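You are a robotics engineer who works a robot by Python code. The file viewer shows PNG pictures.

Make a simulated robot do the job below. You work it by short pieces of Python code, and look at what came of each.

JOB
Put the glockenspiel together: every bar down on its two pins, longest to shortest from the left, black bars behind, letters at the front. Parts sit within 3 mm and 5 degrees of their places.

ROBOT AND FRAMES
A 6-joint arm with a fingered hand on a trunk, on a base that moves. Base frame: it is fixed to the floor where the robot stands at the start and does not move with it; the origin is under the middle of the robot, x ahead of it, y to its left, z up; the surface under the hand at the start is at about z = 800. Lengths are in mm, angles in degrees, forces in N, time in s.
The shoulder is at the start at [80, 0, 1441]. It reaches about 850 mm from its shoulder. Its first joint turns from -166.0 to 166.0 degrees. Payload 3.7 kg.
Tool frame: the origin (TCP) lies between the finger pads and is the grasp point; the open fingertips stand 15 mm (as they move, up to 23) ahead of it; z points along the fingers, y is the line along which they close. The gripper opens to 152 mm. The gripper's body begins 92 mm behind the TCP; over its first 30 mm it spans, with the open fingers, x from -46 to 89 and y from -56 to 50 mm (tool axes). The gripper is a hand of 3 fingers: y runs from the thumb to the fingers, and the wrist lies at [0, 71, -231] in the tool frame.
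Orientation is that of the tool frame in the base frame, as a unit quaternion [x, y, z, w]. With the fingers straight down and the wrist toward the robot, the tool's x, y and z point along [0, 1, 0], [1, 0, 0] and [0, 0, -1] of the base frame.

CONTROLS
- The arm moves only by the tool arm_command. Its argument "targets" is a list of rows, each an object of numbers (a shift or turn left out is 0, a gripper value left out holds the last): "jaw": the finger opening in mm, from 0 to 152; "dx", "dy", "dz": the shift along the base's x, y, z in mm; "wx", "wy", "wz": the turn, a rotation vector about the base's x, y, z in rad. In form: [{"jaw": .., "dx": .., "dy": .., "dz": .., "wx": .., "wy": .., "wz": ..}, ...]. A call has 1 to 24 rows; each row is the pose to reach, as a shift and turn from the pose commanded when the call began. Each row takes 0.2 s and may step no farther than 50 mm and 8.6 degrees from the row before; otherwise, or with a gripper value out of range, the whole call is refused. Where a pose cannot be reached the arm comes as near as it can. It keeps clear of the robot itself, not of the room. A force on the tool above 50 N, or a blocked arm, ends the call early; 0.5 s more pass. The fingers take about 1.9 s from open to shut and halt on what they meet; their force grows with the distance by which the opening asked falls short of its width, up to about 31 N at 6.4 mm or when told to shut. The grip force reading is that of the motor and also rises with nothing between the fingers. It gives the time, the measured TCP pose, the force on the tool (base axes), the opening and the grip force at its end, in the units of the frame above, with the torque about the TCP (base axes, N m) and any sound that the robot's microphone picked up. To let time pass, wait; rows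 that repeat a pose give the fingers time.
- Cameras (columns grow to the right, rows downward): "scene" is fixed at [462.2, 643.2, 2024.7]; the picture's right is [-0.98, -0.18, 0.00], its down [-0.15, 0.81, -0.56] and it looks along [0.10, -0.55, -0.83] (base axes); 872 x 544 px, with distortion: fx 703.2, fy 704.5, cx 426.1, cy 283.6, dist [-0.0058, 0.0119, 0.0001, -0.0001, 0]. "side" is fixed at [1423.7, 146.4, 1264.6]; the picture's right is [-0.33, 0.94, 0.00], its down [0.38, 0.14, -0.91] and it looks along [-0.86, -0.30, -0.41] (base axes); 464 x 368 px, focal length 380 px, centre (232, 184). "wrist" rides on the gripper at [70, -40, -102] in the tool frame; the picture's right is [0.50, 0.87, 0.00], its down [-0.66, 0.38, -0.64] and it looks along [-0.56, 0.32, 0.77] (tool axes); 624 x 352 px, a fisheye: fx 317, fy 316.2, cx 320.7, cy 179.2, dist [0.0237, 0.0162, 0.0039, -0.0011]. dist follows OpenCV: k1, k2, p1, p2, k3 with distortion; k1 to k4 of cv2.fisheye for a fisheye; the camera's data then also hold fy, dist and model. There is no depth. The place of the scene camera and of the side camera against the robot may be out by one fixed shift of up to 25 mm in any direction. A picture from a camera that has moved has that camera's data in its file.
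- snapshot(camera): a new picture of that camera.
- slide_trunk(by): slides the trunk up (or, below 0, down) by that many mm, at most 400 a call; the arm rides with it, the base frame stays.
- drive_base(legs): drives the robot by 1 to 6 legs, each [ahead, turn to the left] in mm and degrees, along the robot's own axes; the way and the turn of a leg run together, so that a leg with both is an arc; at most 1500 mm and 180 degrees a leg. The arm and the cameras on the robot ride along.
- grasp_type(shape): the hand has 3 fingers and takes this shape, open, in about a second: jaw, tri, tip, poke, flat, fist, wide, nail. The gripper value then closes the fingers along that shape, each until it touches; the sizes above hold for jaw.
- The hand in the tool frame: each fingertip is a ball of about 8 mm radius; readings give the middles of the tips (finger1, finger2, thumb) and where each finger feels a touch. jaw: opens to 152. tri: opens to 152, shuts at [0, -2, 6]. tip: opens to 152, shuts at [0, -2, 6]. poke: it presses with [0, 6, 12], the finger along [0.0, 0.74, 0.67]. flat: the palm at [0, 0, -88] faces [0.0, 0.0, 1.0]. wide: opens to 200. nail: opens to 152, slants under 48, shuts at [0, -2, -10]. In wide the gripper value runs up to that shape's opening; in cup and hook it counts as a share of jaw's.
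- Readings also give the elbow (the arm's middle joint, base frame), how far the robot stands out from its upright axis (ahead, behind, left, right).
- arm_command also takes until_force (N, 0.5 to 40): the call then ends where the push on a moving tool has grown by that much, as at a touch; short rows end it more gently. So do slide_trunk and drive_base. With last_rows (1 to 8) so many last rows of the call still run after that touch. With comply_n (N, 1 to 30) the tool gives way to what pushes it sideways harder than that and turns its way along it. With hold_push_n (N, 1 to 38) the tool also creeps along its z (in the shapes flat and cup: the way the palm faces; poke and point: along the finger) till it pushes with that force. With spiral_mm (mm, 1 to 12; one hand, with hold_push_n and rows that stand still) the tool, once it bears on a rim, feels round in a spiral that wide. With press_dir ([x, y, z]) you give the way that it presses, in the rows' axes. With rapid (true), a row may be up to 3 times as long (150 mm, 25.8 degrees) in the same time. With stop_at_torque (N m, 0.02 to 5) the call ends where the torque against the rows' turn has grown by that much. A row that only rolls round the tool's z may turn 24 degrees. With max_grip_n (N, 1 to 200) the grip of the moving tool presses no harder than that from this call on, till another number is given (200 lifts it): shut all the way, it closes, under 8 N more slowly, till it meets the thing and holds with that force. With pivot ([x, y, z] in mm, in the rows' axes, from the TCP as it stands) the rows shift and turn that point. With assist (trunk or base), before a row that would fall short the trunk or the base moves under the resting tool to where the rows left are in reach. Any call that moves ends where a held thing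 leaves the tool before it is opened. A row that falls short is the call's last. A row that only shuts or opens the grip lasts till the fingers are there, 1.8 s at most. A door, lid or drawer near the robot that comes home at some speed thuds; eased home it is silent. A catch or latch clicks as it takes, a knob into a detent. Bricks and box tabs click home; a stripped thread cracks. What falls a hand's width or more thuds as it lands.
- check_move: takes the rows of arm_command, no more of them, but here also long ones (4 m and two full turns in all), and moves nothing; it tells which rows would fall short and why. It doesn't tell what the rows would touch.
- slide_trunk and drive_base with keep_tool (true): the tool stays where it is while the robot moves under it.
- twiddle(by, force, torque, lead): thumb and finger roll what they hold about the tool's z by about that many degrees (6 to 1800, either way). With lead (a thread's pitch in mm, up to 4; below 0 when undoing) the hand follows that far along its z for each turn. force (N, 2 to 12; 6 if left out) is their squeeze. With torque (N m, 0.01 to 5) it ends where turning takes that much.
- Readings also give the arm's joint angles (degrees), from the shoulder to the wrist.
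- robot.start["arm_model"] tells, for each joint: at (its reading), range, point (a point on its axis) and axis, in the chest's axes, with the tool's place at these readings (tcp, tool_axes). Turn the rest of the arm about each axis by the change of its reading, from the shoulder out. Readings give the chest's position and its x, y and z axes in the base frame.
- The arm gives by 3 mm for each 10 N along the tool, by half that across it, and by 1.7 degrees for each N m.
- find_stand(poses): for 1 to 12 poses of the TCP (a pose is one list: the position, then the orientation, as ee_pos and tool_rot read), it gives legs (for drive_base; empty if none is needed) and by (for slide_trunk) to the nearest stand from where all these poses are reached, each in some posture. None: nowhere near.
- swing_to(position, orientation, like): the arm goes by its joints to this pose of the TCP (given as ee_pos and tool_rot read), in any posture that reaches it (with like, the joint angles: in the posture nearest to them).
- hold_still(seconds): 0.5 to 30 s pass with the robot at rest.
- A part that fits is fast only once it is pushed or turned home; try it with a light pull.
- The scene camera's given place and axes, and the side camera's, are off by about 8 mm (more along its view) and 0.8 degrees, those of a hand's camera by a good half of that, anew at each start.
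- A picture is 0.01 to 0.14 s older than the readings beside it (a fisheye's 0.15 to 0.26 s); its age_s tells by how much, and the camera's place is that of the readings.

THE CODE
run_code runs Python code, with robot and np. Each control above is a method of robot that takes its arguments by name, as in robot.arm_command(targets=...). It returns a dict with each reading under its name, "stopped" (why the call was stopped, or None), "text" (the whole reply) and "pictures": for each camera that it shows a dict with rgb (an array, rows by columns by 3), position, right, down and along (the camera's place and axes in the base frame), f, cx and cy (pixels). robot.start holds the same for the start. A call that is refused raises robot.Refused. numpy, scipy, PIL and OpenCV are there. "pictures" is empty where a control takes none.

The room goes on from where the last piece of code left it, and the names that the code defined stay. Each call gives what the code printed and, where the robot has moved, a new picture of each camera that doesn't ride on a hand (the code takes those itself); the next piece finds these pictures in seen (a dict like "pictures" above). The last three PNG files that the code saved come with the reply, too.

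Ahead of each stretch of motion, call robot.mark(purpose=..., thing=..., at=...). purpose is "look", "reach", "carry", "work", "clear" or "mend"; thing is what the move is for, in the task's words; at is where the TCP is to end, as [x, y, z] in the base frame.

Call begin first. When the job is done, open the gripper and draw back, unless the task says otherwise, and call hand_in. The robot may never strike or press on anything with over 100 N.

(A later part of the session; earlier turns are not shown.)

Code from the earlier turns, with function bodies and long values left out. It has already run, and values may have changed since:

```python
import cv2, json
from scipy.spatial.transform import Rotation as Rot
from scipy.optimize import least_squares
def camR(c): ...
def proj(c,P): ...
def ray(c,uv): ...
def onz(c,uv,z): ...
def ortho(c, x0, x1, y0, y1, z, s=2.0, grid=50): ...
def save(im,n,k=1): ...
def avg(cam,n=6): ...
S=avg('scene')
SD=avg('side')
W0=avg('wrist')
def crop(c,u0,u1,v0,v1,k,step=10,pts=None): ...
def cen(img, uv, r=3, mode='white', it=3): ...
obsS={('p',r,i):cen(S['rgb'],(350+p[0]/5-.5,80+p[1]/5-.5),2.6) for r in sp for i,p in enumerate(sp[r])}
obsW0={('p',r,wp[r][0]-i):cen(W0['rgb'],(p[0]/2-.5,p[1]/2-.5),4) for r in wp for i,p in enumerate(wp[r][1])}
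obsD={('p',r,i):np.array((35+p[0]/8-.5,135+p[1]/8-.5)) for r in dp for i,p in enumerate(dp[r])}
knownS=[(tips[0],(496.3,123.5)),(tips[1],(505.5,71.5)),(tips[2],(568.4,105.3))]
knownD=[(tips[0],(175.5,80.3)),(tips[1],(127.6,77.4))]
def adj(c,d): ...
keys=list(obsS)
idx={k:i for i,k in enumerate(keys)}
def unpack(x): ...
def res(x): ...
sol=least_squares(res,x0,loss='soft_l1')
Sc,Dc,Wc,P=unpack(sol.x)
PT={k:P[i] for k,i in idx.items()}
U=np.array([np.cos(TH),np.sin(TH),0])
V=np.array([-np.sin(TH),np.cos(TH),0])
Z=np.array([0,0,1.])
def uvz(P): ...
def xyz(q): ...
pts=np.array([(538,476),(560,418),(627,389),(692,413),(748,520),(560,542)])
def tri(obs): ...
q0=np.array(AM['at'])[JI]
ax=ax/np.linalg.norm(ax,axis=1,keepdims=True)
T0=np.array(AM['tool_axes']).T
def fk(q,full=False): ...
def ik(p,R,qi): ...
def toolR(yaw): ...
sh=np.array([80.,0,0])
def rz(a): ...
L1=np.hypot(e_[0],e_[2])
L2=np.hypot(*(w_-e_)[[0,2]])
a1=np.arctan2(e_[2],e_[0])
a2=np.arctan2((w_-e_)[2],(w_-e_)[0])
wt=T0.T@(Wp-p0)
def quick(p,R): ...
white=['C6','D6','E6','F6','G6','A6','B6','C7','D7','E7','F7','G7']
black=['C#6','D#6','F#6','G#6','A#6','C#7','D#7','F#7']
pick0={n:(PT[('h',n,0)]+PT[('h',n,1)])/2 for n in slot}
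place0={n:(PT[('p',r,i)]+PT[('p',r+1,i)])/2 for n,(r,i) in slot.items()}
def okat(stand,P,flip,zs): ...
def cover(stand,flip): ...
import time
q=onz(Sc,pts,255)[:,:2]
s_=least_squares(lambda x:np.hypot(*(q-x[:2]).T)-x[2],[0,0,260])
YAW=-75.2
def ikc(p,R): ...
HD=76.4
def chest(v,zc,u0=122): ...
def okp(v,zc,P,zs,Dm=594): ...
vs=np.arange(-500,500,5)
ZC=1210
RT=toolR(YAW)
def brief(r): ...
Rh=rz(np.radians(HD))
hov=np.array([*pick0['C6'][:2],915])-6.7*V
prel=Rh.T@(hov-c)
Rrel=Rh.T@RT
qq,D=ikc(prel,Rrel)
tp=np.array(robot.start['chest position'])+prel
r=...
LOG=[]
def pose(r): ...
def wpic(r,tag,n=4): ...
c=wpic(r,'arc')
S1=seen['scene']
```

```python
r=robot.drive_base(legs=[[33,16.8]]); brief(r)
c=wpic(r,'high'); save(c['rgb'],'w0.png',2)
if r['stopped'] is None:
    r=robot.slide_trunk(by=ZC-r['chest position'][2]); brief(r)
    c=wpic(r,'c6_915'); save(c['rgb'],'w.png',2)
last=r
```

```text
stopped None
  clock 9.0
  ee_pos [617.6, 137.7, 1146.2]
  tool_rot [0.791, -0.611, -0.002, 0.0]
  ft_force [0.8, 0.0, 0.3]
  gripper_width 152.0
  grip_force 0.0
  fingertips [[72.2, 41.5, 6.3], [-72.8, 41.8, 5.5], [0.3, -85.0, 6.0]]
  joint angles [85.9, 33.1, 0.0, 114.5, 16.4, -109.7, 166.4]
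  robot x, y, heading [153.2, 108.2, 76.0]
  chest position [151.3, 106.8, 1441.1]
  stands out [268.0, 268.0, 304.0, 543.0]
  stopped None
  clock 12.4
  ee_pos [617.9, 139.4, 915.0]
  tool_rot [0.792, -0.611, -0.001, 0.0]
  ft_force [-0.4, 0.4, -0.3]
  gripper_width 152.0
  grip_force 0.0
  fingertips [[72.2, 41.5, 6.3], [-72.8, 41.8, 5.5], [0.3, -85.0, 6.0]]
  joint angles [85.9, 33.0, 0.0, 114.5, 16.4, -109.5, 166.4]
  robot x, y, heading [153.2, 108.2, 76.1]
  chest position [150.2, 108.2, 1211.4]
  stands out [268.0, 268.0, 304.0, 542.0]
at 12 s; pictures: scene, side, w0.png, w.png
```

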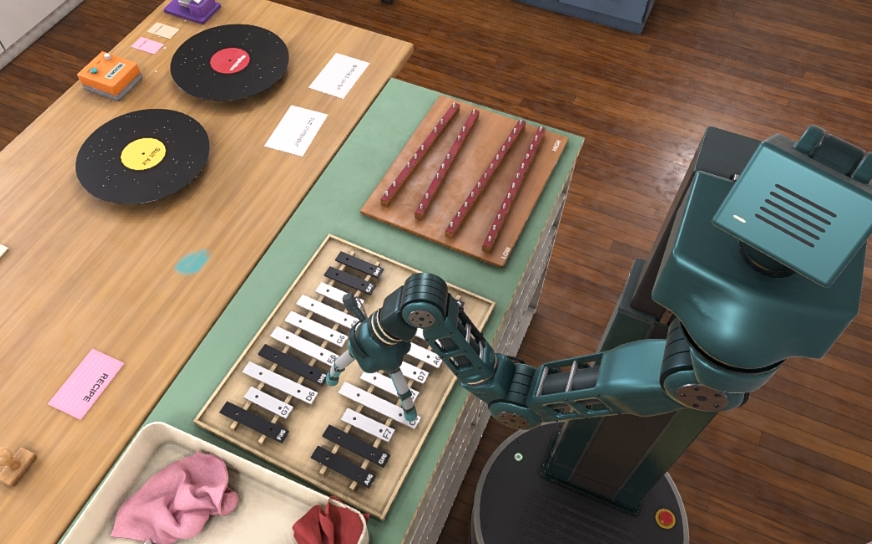

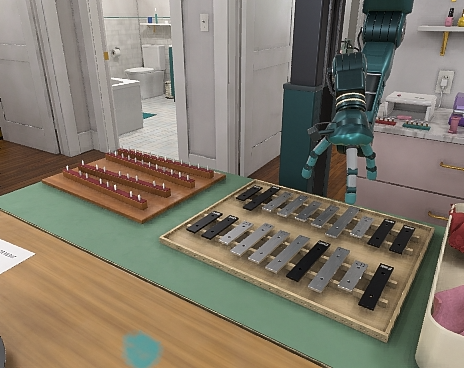

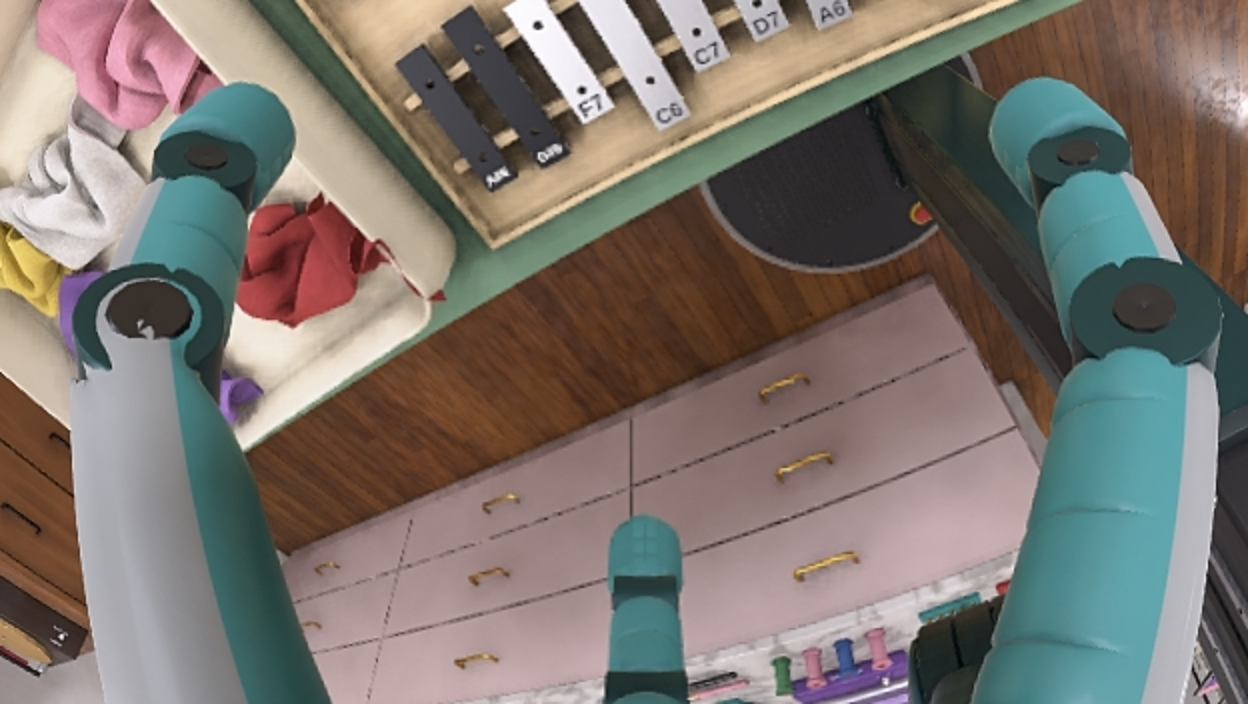

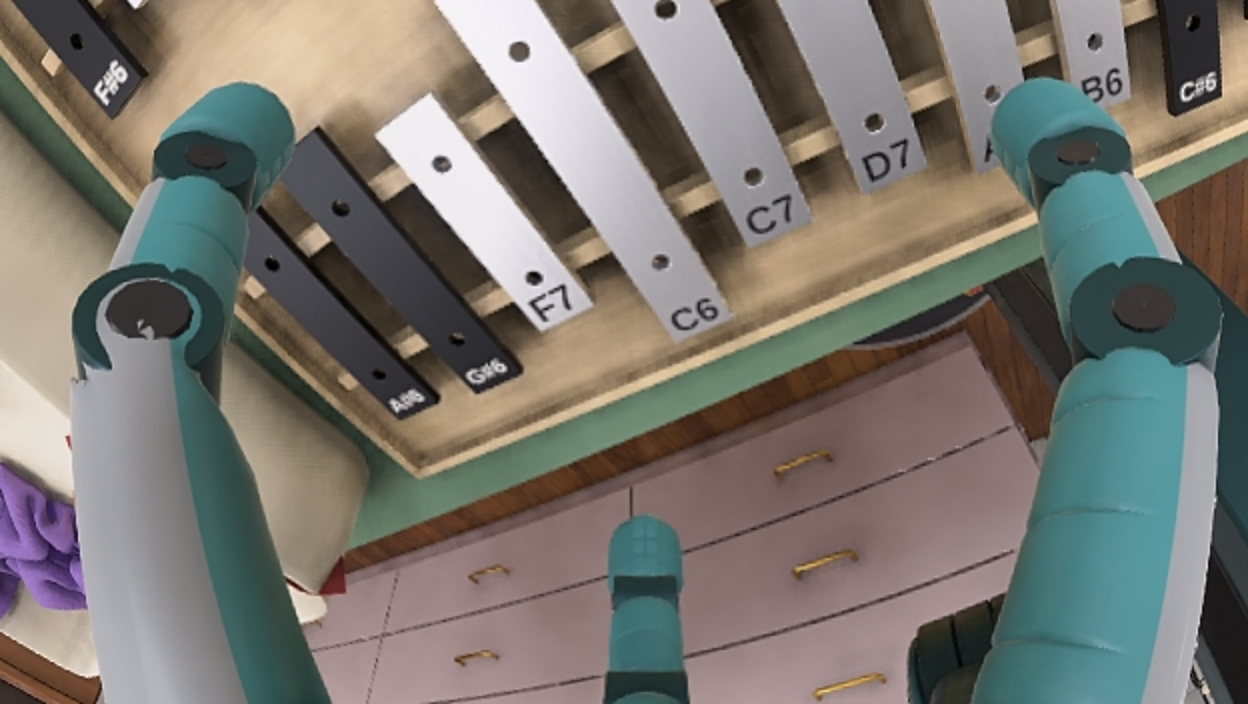

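```python
def patch(c,P0,ex,ey,hx,hy,s=6,fl=False):
    # image: columns along ex, rows along ey
    xs=(np.arange(int(2*hx*s))+.5)/s-hx; ys=(np.arange(int(2*hy*s))+.5)/s-hy
    X,Y=np.meshgrid(xs,ys); uv=proj(c,np.asarray(P0)+X[...,None]*ex+Y[...,None]*ey).astype(np.float32)
    im=cv2.remap(c['rgb'].astype(np.float32) if fl else c['rgb'],uv[...,0],uv[...,1],cv2.INTER_CUBIC)
    return im,X,Y,uv
def hole_fit(c,P,search=3.0,R=3.2,N=Z,ex=U):
    ey=np.cross(ex,N); s=6; h=search+R+3
    P=np.asarray(P,float); best=None
    im,X,Y,uv=patch(c,P,ex,ey,h,h,s,True)
    H,Wd=c['rgb'].shape[:2]
    if uv[...,0].min()<0 or uv[...,1].min()<-3 or uv[...,0].max()>Wd or uv[...,1].max()>H: return None
    g=cv2.GaussianBlur(im,(0,0),1.0)
    ang=np.linspace(0,2*np.pi,48,endpoint=False); cs=np.c_[np.cos(ang),np.sin(ang)]
    def samp(xy): 
        q=((xy+h)*s-.5).astype(np.float32); return cv2.remap(g,q[...,0].reshape(-1,48),q[...,1].reshape(-1,48),cv2.INTER_LINEAR)
    gr=np.arange(-search,search+.01,.25); C=np.stack(np.meshgrid(gr,gr),-1).reshape(-1,1,2)
    def score(C):
        o=samp(C+cs*(R+1.0)); i=samp(C+cs*(R-.7)); bg=np.median(o,1,keepdims=True)
        sc=np.clip(bg.mean(-1)*.25,10,45)
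        di=np.tanh(np.linalg.norm(i-bg,axis=-1)/1.73/sc); do=np.tanh(np.linalg.norm(o-bg,axis=-1)/1.73/sc)
        return (di-do).mean(1)
    sc=score(C); k=sc.argmax(); gr=np.arange(-.5,.51,.0625); C=C[k]+np.stack(np.meshgrid(gr,gr),-1).reshape(-1,1,2)
    sc=score(C); w=np.exp((sc-sc.max())/.02); xy=(C[:,0]*w[:,None]).sum(0)/w.sum()
    Q=P+xy[0]*ex+xy[1]*ey; return Q,proj(c,Q),sc.max()
def wcam(c,m,d=None):
    # mount correction m (shift mm, turn deg; camera axes), d = pose noise of that picture
    c=dict(c); Rm=camR(c).T; p=np.asarray(c['position'])+Rm@m[:3]; Rn=Rm@Rot.from_rotvec(np.radians(m[3:6])).as_matrix()
    if d is not None: p=p+d[:3]; Rn=Rot.from_rotvec(np.radians(d[3:6])).as_matrix()@Rn
    c['position']=p; c['right'],c['down'],c['along']=Rn.T; return c
M=np.r_[camR(W0)@sol.x[12:15],camR(W0)@sol.x[15:18]]; print(M)
c=wcam(LOG[-1],M); im=patch(c,[*pick0['C6'][:2],823],-V,-U,110,100,5)[0]
save(im,'o.png')
for n in ('C6','F7','C7','G#6'):
    for j in (0,1):
        f=hole_fit(c,PT[('h',n,j)],7); 
        if f: print(n,j,uvz(f[0]-PT[('h',n,j)]),f[1],f[2])
```

```text
[-1.    1.8   9.36 -0.12 -0.12  0.01]
C6 1 [4.18 7.39 0.  ] [332.35 129.11] 0.26111516
F7 0 [3.13 7.39 0.  ] [223.29  80.57] 0.27678522
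F7 1 [-6.57  5.01  0.  ] [279.61 145.44] 0.48596868
C7 1 [-7.14  4.17  0.  ] [389.88  97.57] 0.22625327
G#6 0 [ 2.71 -4.33  0.  ] [184.14  94.03] 0.24660288
G#6 1 [2.61 7.42 0.  ] [230.33 168.31] 0.30260214
at 12 s; pictures: o.png
```

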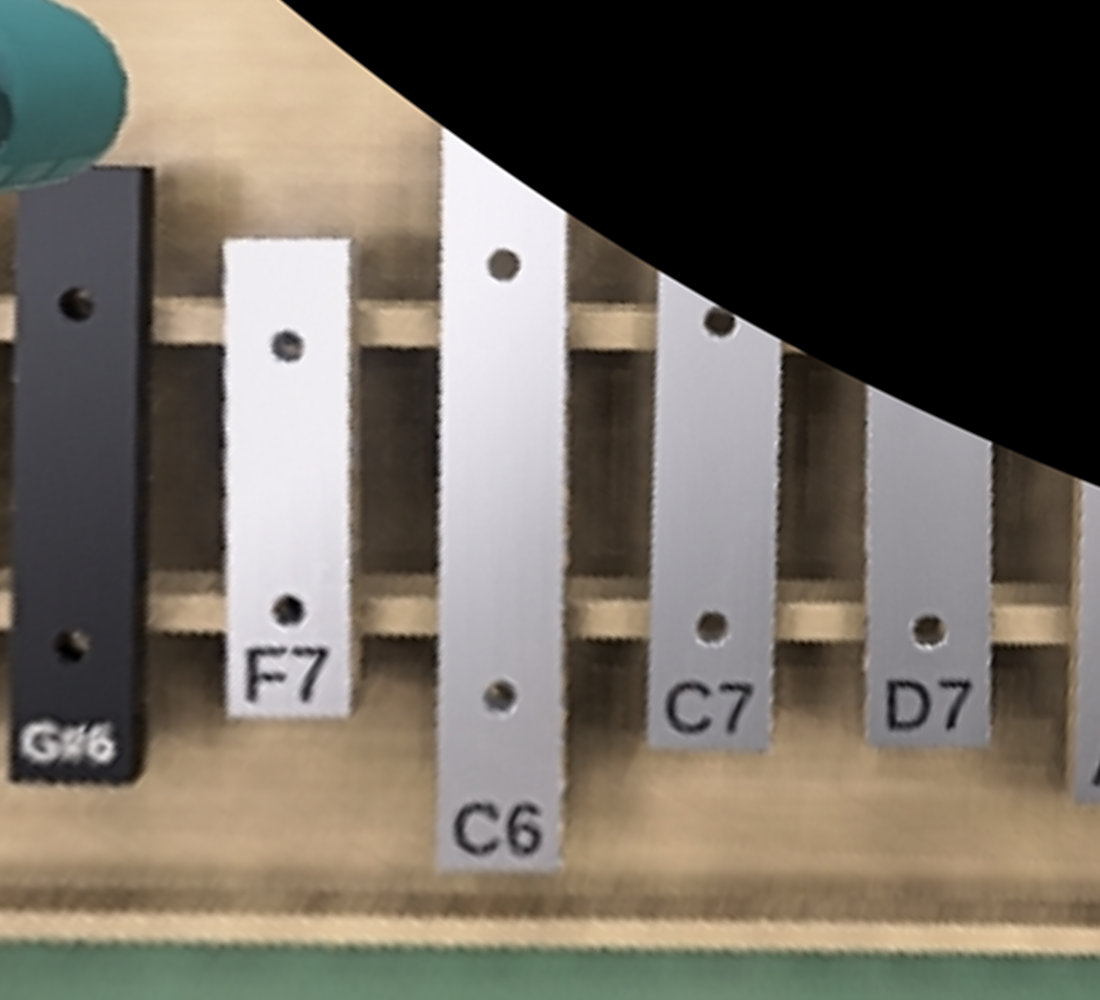

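```python
seedw={'c6_915':{'C6':[(519,50),(660,261)],'F7':[(441,163),(534,278)],'G#6':[(340,208),(456,339)],'A#6':[(272,264),(379,374)],'C7':[None,(753,177)],'D7':[None,(875,122)],'A6':[None,(992,93)],'B6':[None,(1095,41)],'C#6':[None,(1192,22)],'F#6':[None,(77,41)]},
'high':{'A#6':[(430,85),(483,157)],'G#6':[(478,47),(537,132)],'F7':[(538,25),(581,90)],'C6':[None,(650,80)],'C7':[None,(697,32)]},
'arc':{'B6':[(608,29),(677,93)],'A6':[(565,76),(642,138)],'D7':[(527,124),(591,174)],'C7':[(486,163),(553,213)],'C6':[(443,195),(534,260)],'F7':[(435,245),(484,282)],'E6':[(272,8),(357,70)],'G6':[None,(386,18)],'D#6':[(249,58),(333,118)],'D6':[None,(308,160)],'C#6':[None,(732,54)],'G#6':[(398,274),(464,315)],'A#6':[(375,307),(433,346)]}}
W0['obs']=obsW0; W0['tag']='start'; W0['sg']=.5
for c in LOG:
    cc=wcam(c,M); c['obs']={}; c['sg']=.4
    for n,l in seedw[c['tag']].items():
        for j,p in enumerate(l):
            if p is None: continue
            uv=np.array(p)/2-.5+.25; f=hole_fit(cc,onz(cc,uv,823),1.5)
            c['obs'][('h',n,j)]=f[1] if f and f[2]>.45 else uv
            if f: print(c['tag'],n,j,(f[1]-uv).round(1),round(f[2],2),end='; ')
print()
def bundle(views,x0=None,verbose=True,extra=None):
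    nv=len(views); nk=len(keys)
    def unp(x):
        P=np.c_[x[20:20+2*nk].reshape(-1,2),[x[18] if k[0]=='p' else x[19] for k in keys]]
        return adj(S,x[:6]),adj(SD,x[6:12]),x[12:18],P,x[20+2*nk:].reshape(nv,6)
    def rs(x,split=False):
        s,d,m,P,dd=unp(x); r=[]
        L=[(s,obsS,.3),(d,obsD,.5)]+[(wcam(v,m,dd[i]),v['obs'],v['sg']) for i,v in enumerate(views)]
        for c,o,sg in L: r.append(((proj(c,P[[idx[k] for k in o]])-np.array(list(o.values())))/sg).ravel())
        for c,kn in((s,knownS),(d,knownD)):
            for p,uv in kn: r.append((proj(c,p)-uv)/1.0)
        r+=[x[:3]/18,x[3:6]/.6,x[6:9]/18,x[9:12]/.6,x[12:15]/3,x[15:18]/.4,(dd[:,:3]/.8).ravel(),(dd[:,3:]/.1).ravel()]
        if extra: r.append(extra(x,P))
        return r if split else np.concatenate(r)
    x=np.r_[sol.x[:12],M,sol.x[18:],np.zeros(6*nv)]
    if x0 is not None: x[:len(x0)]=x0
    so=least_squares(rs,x,loss='soft_l1',f_scale=1.5,x_scale='jac',max_nfev=60)
    if verbose:
        sd=np.sqrt(np.diag(np.linalg.inv(so.jac.T@so.jac)))
        print('cams',so.x[:12],'\nmount',so.x[12:18],sd[12:18],'\nz',so.x[18:20],sd[18:20]); print(unp(so.x)[4]); print([round(float(np.sqrt(np.mean(a**2))),2) for a in rs(so.x,True)[:2+nv]])
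    return so,unp(so.x)
so,(Sc,Dc,M,P,dd)=bundle([W0]+LOG); PT={k:P[i] for k,i in idx.items()}
print(uvz(PT[('h','C6',0)]),uvz(PT[('h','C6',1)]),uvz(pick0['C6']))
```

```text
arc B6 0 [ 0.  -0.2] 0.91; arc B6 1 [ 0.5 -0.4] 0.84; arc A6 0 [-0.3 -0. ] 0.86; arc A6 1 [-1.8  0.1] 0.91; arc D7 0 [-0.2 -0.1] 0.82; arc D7 1 [-0.2 -0.7] 0.86; arc C7 0 [ 0.3 -0. ] 0.79; arc C7 1 [-0.2 -0.1] 0.76; arc C6 0 [-0.2  0.1] 0.8; arc C6 1 [-0.1  0. ] 0.81; arc F7 0 [-1.6  0.1] 0.57; arc F7 1 [ 0.8 -0.3] 0.69; arc E6 1 [0.2 0.2] 0.83; arc G6 1 [ 0.  -0.1] 0.83; arc D#6 0 [-0.4 -0.1] 0.65; arc D#6 1 [-0.1  0.5] 0.63; arc D6 1 [-0.  -0.2] 0.82; arc C#6 1 [0.1 0.5] 0.52; arc G#6 0 [-0.3  0.3] 0.62; arc G#6 1 [0.2 0.2] 0.31; arc A#6 0 [-0.  -0.2] 0.69; arc A#6 1 [1.1 0.3] 0.34; high A#6 0 [-0.2 -0.3] 0.66; high A#6 1 [-0.1  0.5] 0.46; high G#6 0 [0.5 0.7] 0.49; high G#6 1 [-1.3 -0.1] 0.5; high F7 0 [-0.2  0. ] 0.82; high F7 1 [ 0.3 -0. ] 0.89; high C6 1 [0.1 0.1] 0.85; high C7 1 [-0.4  0.1] 0.84; c6_915 C6 0 [-0.1  0.6] 0.97; c6_915 C6 1 [0.1 0.6] 0.86; c6_915 F7 0 [0.  0.5] 0.95; c6_915 F7 1 [-0.1 -0. ] 0.92; c6_915 G#6 0 [0.3 0.3] 0.83; c6_915 G#6 1 [0.4 0.2] 0.81; c6_915 A#6 0 [-0.1  0.4] 0.86; c6_915 A#6 1 [-0.3  0.2] 0.83; c6_915 C7 1 [-0.1 -0.1] 0.87; c6_915 D7 1 [-0.6  0.3] 0.85; c6_915 A6 1 [0.1 0.1] 0.7; c6_915 B6 1 [-0.1  0.2] 0.89; c6_915 C#6 1 [0.5 0.5] 0.83; c6_915 F#6 1 [-0.4  0.2] 0.89; 
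cams [  0.57   7.74 -17.77   0.41   0.78  -0.45  -2.22  10.91 -12.08   0.06  -0.01  -0.36] 
mount [ 3.43 -0.5   5.73 -0.49 -0.21  0.52] [1.33 1.34 1.57 0.16 0.18 0.18] 
z [846.76 826.08] [2.18 2.26]
[[ 0.01 -0.28 -0.32 -0.04  0.05  0.1 ]
 [-1.19 -7.77  0.1  -0.27  0.23 -0.69]
 [ 0.06  1.9  -0.31  0.11 -0.02 -0.  ]
 [ 0.26  0.06  0.31  0.03 -0.01  0.04]]
[0.54, 0.53, 0.54, 0.91, 0.78, 0.24]
[606.67 307.24 826.08] [520.26 308.66 826.08] [559.14 303.93 823.05]
at 12 s; pictures: none, as the robot has not moved
```

```python
def ease(n): 
    t=np.arange(1,n+1)/n; return .5*t+.5*(t*t*(3-2*t))
def rows_path(P,rv=None,jaw=None,step=42,nmin=1):
    # P: dense way as shifts from the present pose, starting at 0
    P=np.asarray(P,float); s=np.r_[0,np.cumsum(np.linalg.norm(np.diff(P,axis=0),axis=1))]
    n=max(nmin,int(np.ceil(s[-1]*1.25/step))); e=ease(n); rows=[]
    for i,a in enumerate(e):
        p=[np.interp(a*s[-1],s,P[:,k]) for k in range(3)]
        row=dict(dx=float(p[0]),dy=float(p[1]),dz=float(p[2]))
        if rv is not None: row.update(wx=float(rv[0]*a),wy=float(rv[1]*a),wz=float(rv[2]*a))
        if jaw is not None: row['jaw']=float(jaw)
        rows.append(row)
    return rows
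def go(rows,**k):
    global last
    last=robot.arm_command(targets=rows,**k)
    if last['stopped']: print('STOPPED:',last['stopped'])
    return last
def turn_to(R): return Rot.from_matrix(R@pose(last)[1].T).as_rotvec()
p,R=pose(last)
tgt=(PT[('h','C6',0)]+PT[('h','C6',1)])/2-7*V; tgt[2]=862
robot.mark(purpose='reach',thing='bar C6',at=[tgt[0],tgt[1],835])
r=go(rows_path([[0,0,0],tgt-p],turn_to(RT),jaw=42,nmin=7)); print(r['text'])
c=wpic(r,'c6_862'); save(c['rgb'],'w.png',2.5)
```

```text
clock: 14.3
ee_pos: [622.9, 143.2, 860.6]
tool_rot: [0.792, -0.611, -0.003, 0.001]
ft_force: [0.4, 0.1, 1.1]
wrist_torque: [-0.03, 0.01, 0.01]
gripper_width: 51.6
grip_force: 3.3
shape: jaw
fingertips: [[27.5, 15.9, 6.9], [-27.5, 15.7, 6.9], [0.6, -38.9, 6.7]]
joint angles: [85.3, 27.1, 0.0, 110.2, 15.3, -99.6, 163.9]
elbow: [354.0, 158.7, 925.6]
joints allow a turn about the tool's z of: [10.0, -50.0]
trunk travel left (down, up): [-571.0, 269.0]
robot x, y, heading: [153.2, 108.2, 76.1]
stands out: [268.0, 268.0, 304.0, 547.0]
chest position: [150.4, 108.2, 1211.3]
chest axes: [[0.2391, 0.971, 0.0], [-0.971, 0.2391, 0.0002], [0.0002, 0.0, 1.0]]
at 14 s; pictures: scene, side, w.png
```

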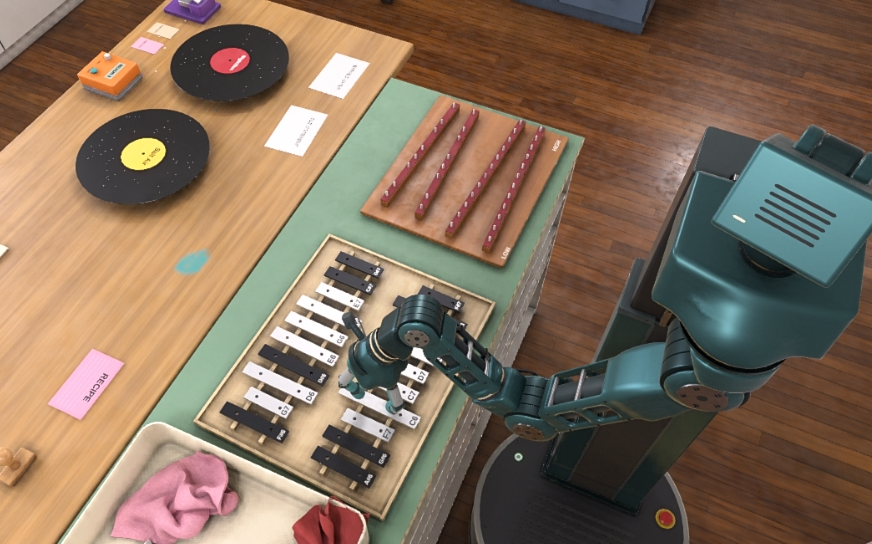

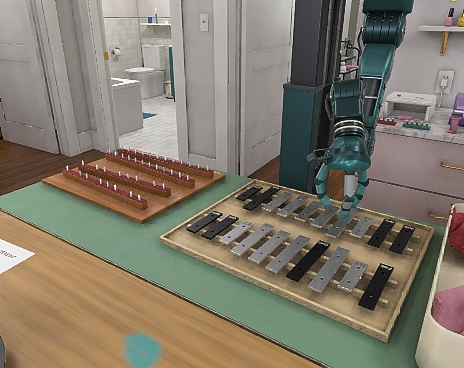

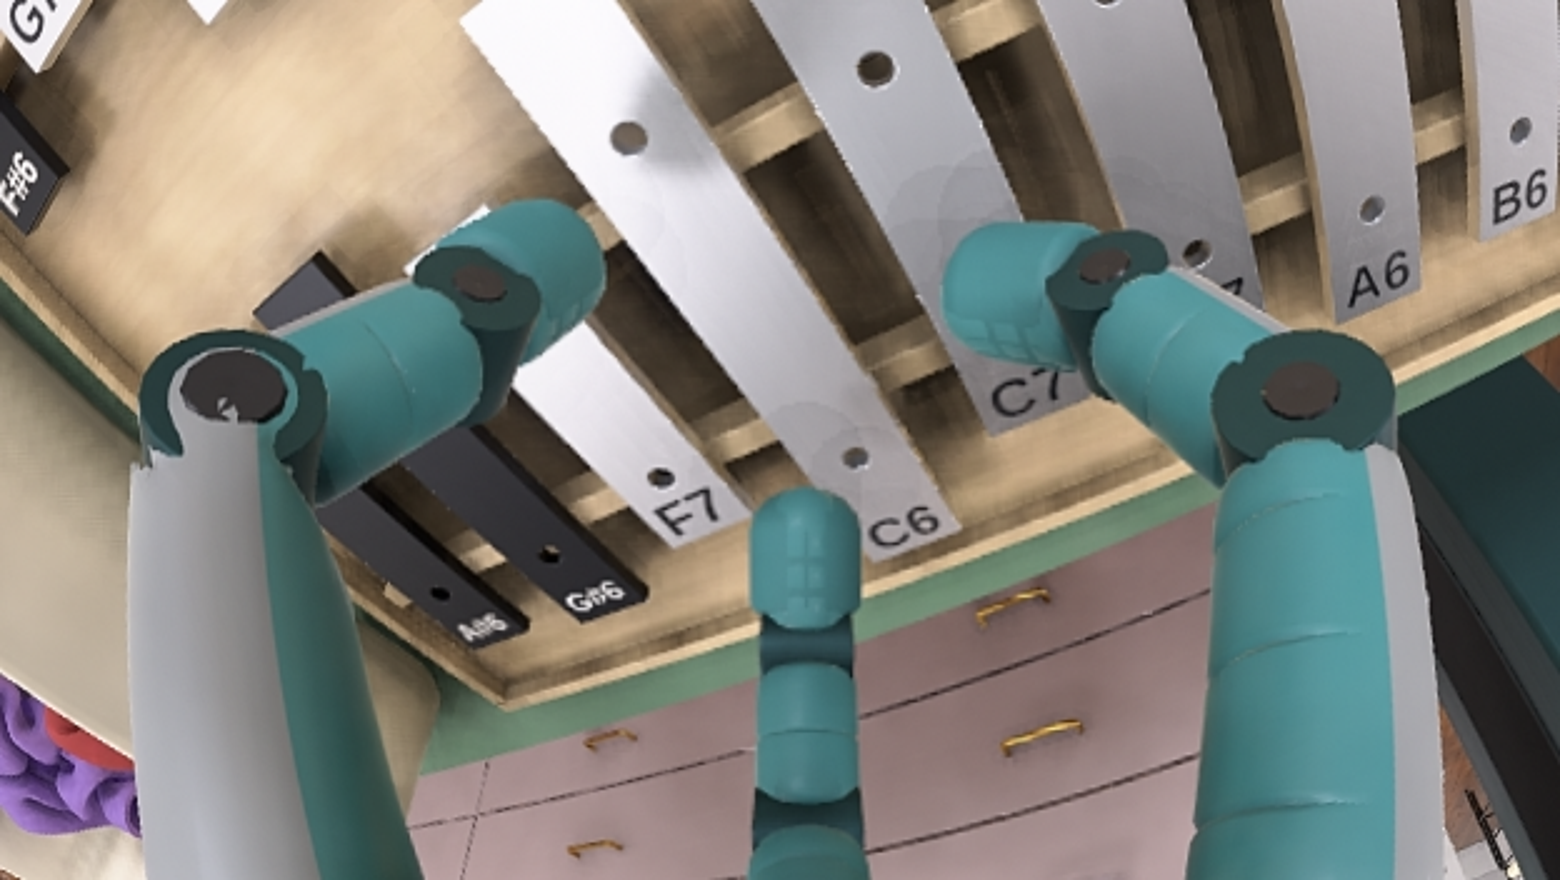

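```python
r=last=robot.hold_still(seconds=0.5); brief(r)
c=wpic(r,'c6_862b'); LOG.pop(-2)
save(c['rgb'],'w.png',2.5)
D1=avg('side',4); save(crop(D1,290,400,140,250,10),'a.png')
S1=avg('scene',4); save(crop(S1,320,430,320,430,10),'b.png')
```

```text
stopped None
  clock 14.9
  ee_pos [622.8, 143.1, 860.7]
  tool_rot [0.792, -0.611, -0.003, 0.001]
  ft_force [0.7, 0.3, 0.5]
  gripper_width 36.5
  grip_force 0.0
  fingertips [[12.5, 7.4, 0.9], [-12.4, 7.0, 0.7], [-0.1, -21.1, 3.1]]
  joint angles [85.3, 27.1, 0.0, 110.2, 15.3, -99.6, 163.9]
  robot x, y, heading [153.2, 108.2, 76.1]
  chest position [150.4, 108.2, 1211.3]
  stands out [268.0, 268.0, 304.0, 546.0]
side 0.6025679326147227
scene 0.5996420759232137
at 15 s; pictures: scene, side, w.png, a.png, b.png
```

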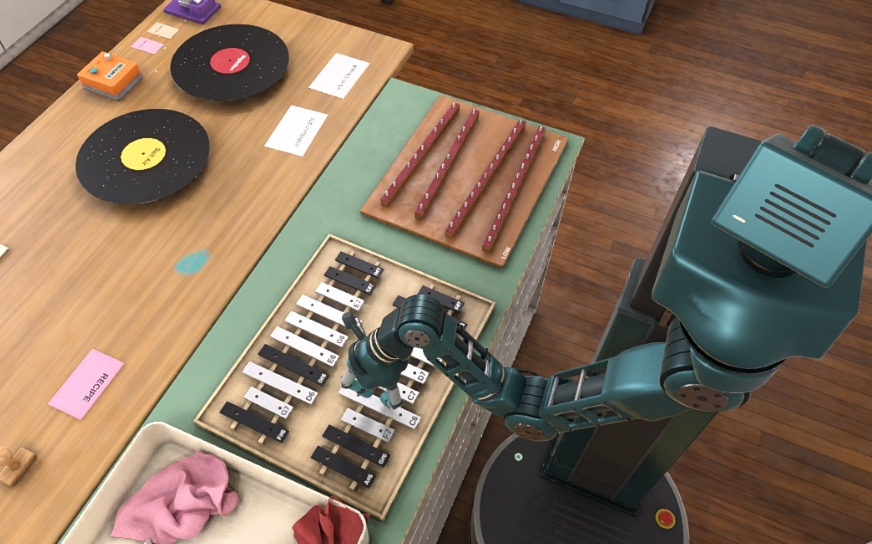

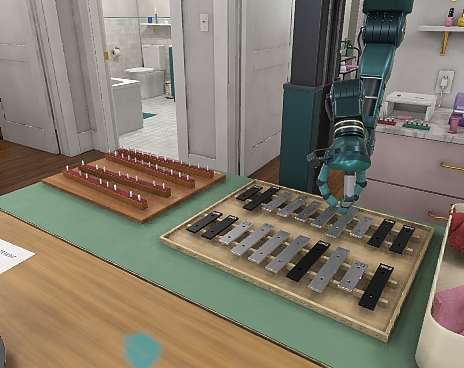

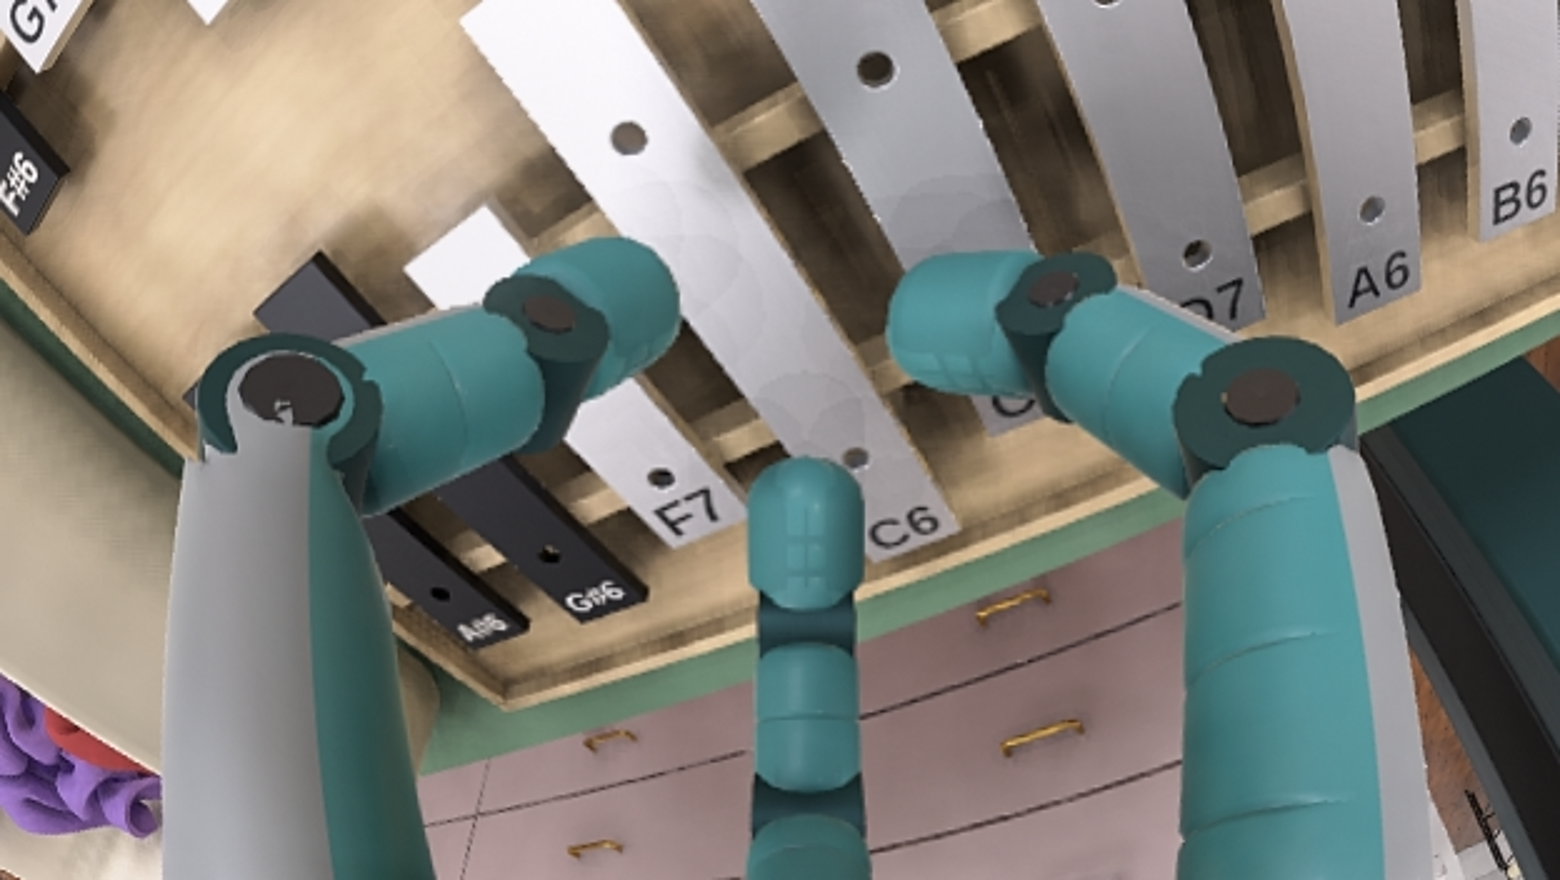

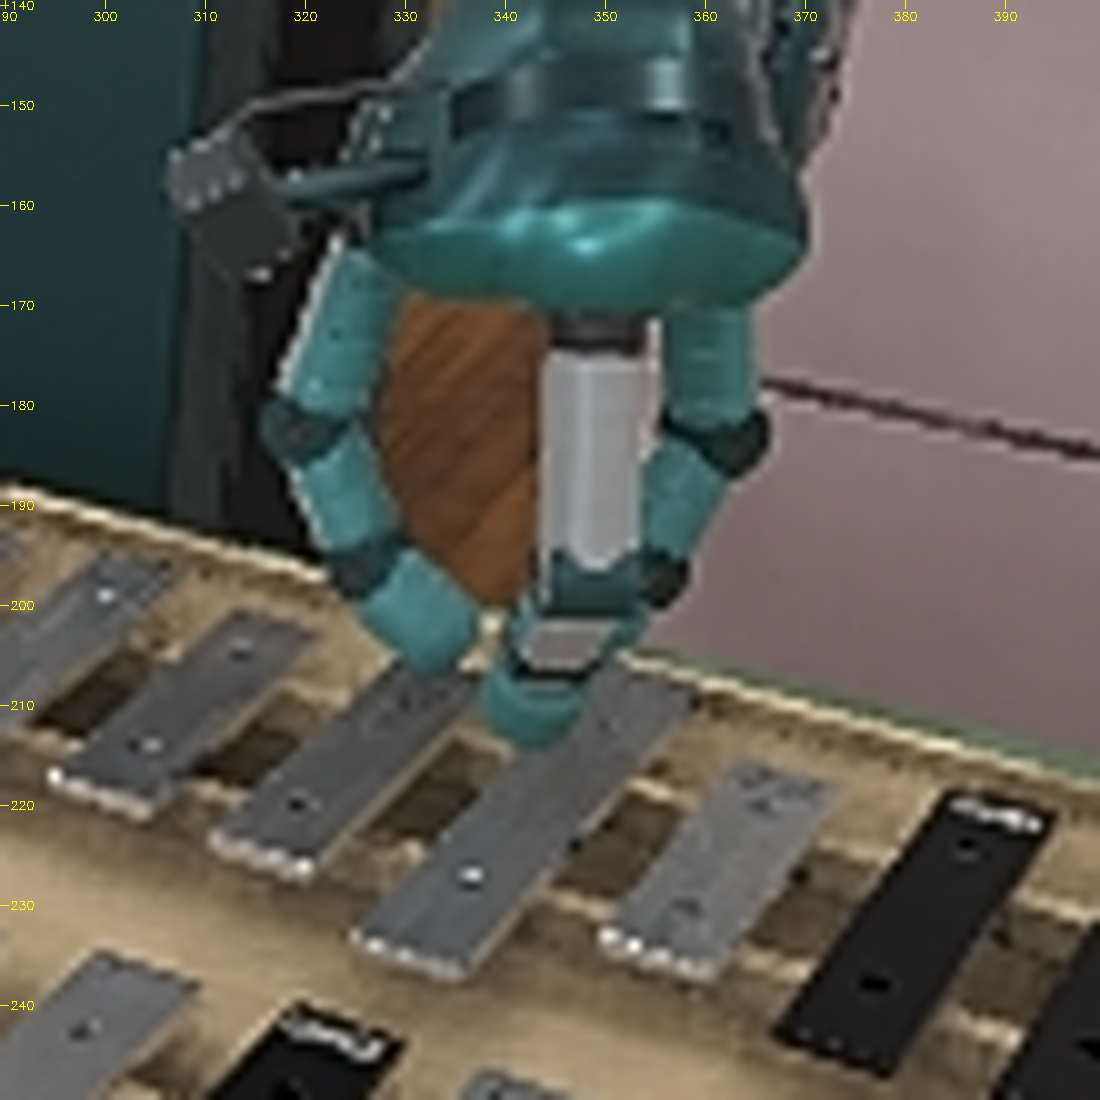

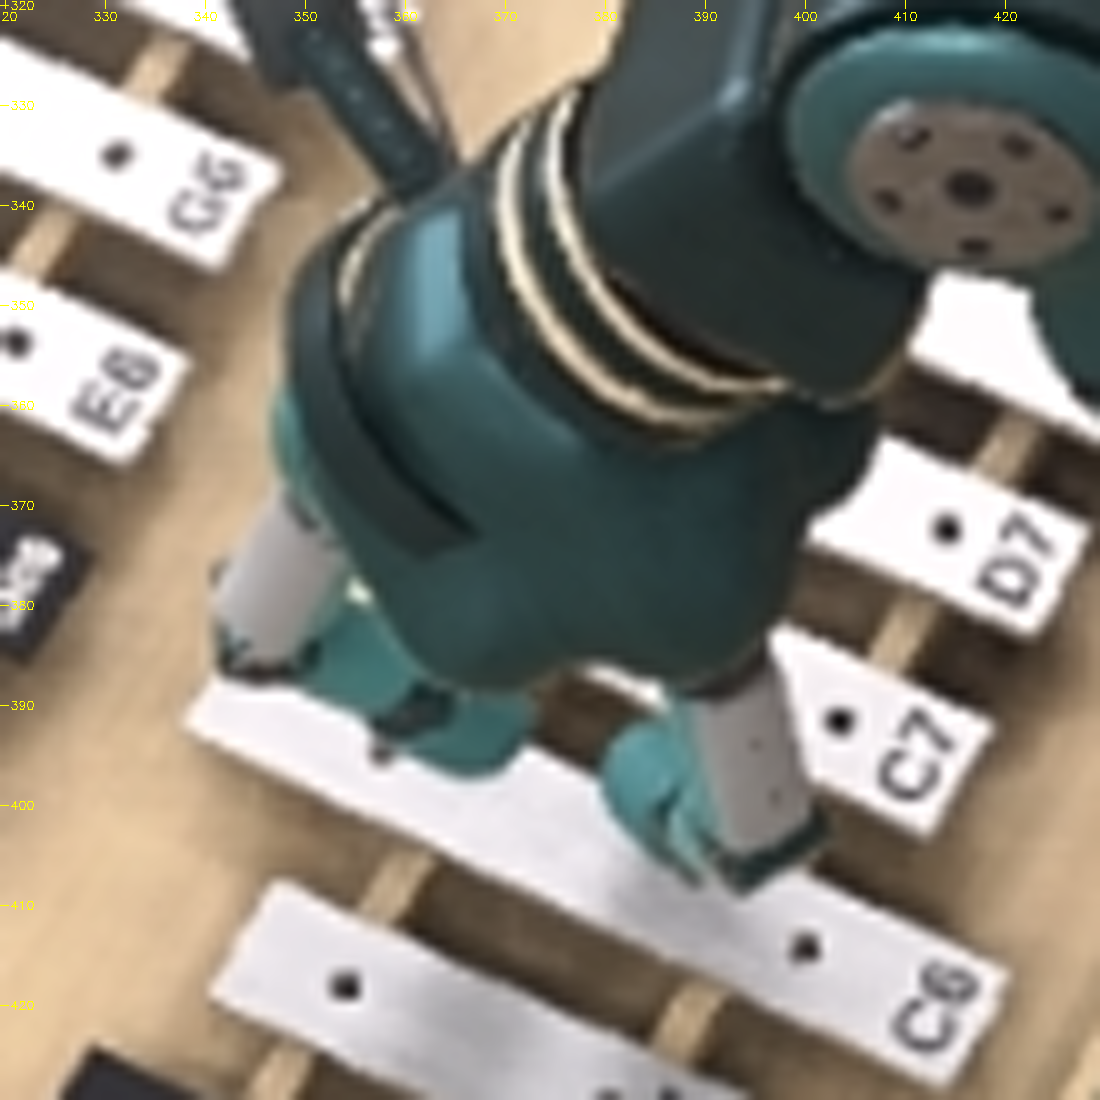

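```python
print(last['text'])
r=last=robot.hold_still(seconds=0.5); brief(r)
c=wpic(r,'c6_862c'); LOG.pop(-2); print(c['age_s'])
p,R=pose(r); T=p+np.array(r['fingertips'])@R.T
save(crop(c,150,500,50,300,4,20,proj(c,T)),'w.png')
D1=avg('side',4); save(crop(D1,290,400,140,250,8,10,proj(Dc,T)),'a.png')
S1=avg('scene',4); save(crop(S1,320,430,320,430,8,10,proj(Sc,T)),'b.png')
```

```text
clock: 14.9
ee_pos: [622.8, 143.1, 860.7]
tool_rot: [0.792, -0.611, -0.003, 0.001]
ft_force: [0.7, 0.3, 0.5]
mean force: [0.04, 0.33, -0.16]
wrist_torque: [0.0, -0.02, -0.01]
gripper_width: 36.5
grip_force: 0.0
shape: jaw
fingertips: [[12.5, 7.4, 0.9], [-12.4, 7.0, 0.7], [-0.1, -21.1, 3.1]]
joint angles: [85.3, 27.1, 0.0, 110.2, 15.3, -99.6, 163.9]
elbow: [354.0, 158.7, 925.6]
trunk travel left (down, up): [-571.0, 269.0]
robot x, y, heading: [153.2, 108.2, 76.1]
stands out: [268.0, 268.0, 304.0, 546.0]
chest position: [150.4, 108.2, 1211.3]
chest axes: [[0.2391, 0.971, 0.0], [-0.971, 0.2391, 0.0001], [0.0001, 0.0, 1.0]]
  stopped None
  clock 15.4
  ee_pos [622.8, 143.1, 860.7]
  tool_rot [0.792, -0.611, -0.003, 0.001]
  ft_force [-0.1, 0.1, 0.3]
  gripper_width 41.6
  grip_force 0.1
  fingertips [[25.6, 14.0, 5.5], [-24.6, 14.3, 6.2], [0.0, -29.0, 6.1]]
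  joint angles [85.3, 27.1, 0.0, 110.2, 15.3, -99.6, 163.9]
  robot x, y, heading [153.2, 108.2, 76.1]
  chest position [150.4, 108.2, 1211.3]
  stands out [268.0, 268.0, 304.0, 546.0]
0.253
side 0.6021013797960151
scene 0.5992077653169386
at 15 s; pictures: scene, side, w.png, a.png, b.png
```

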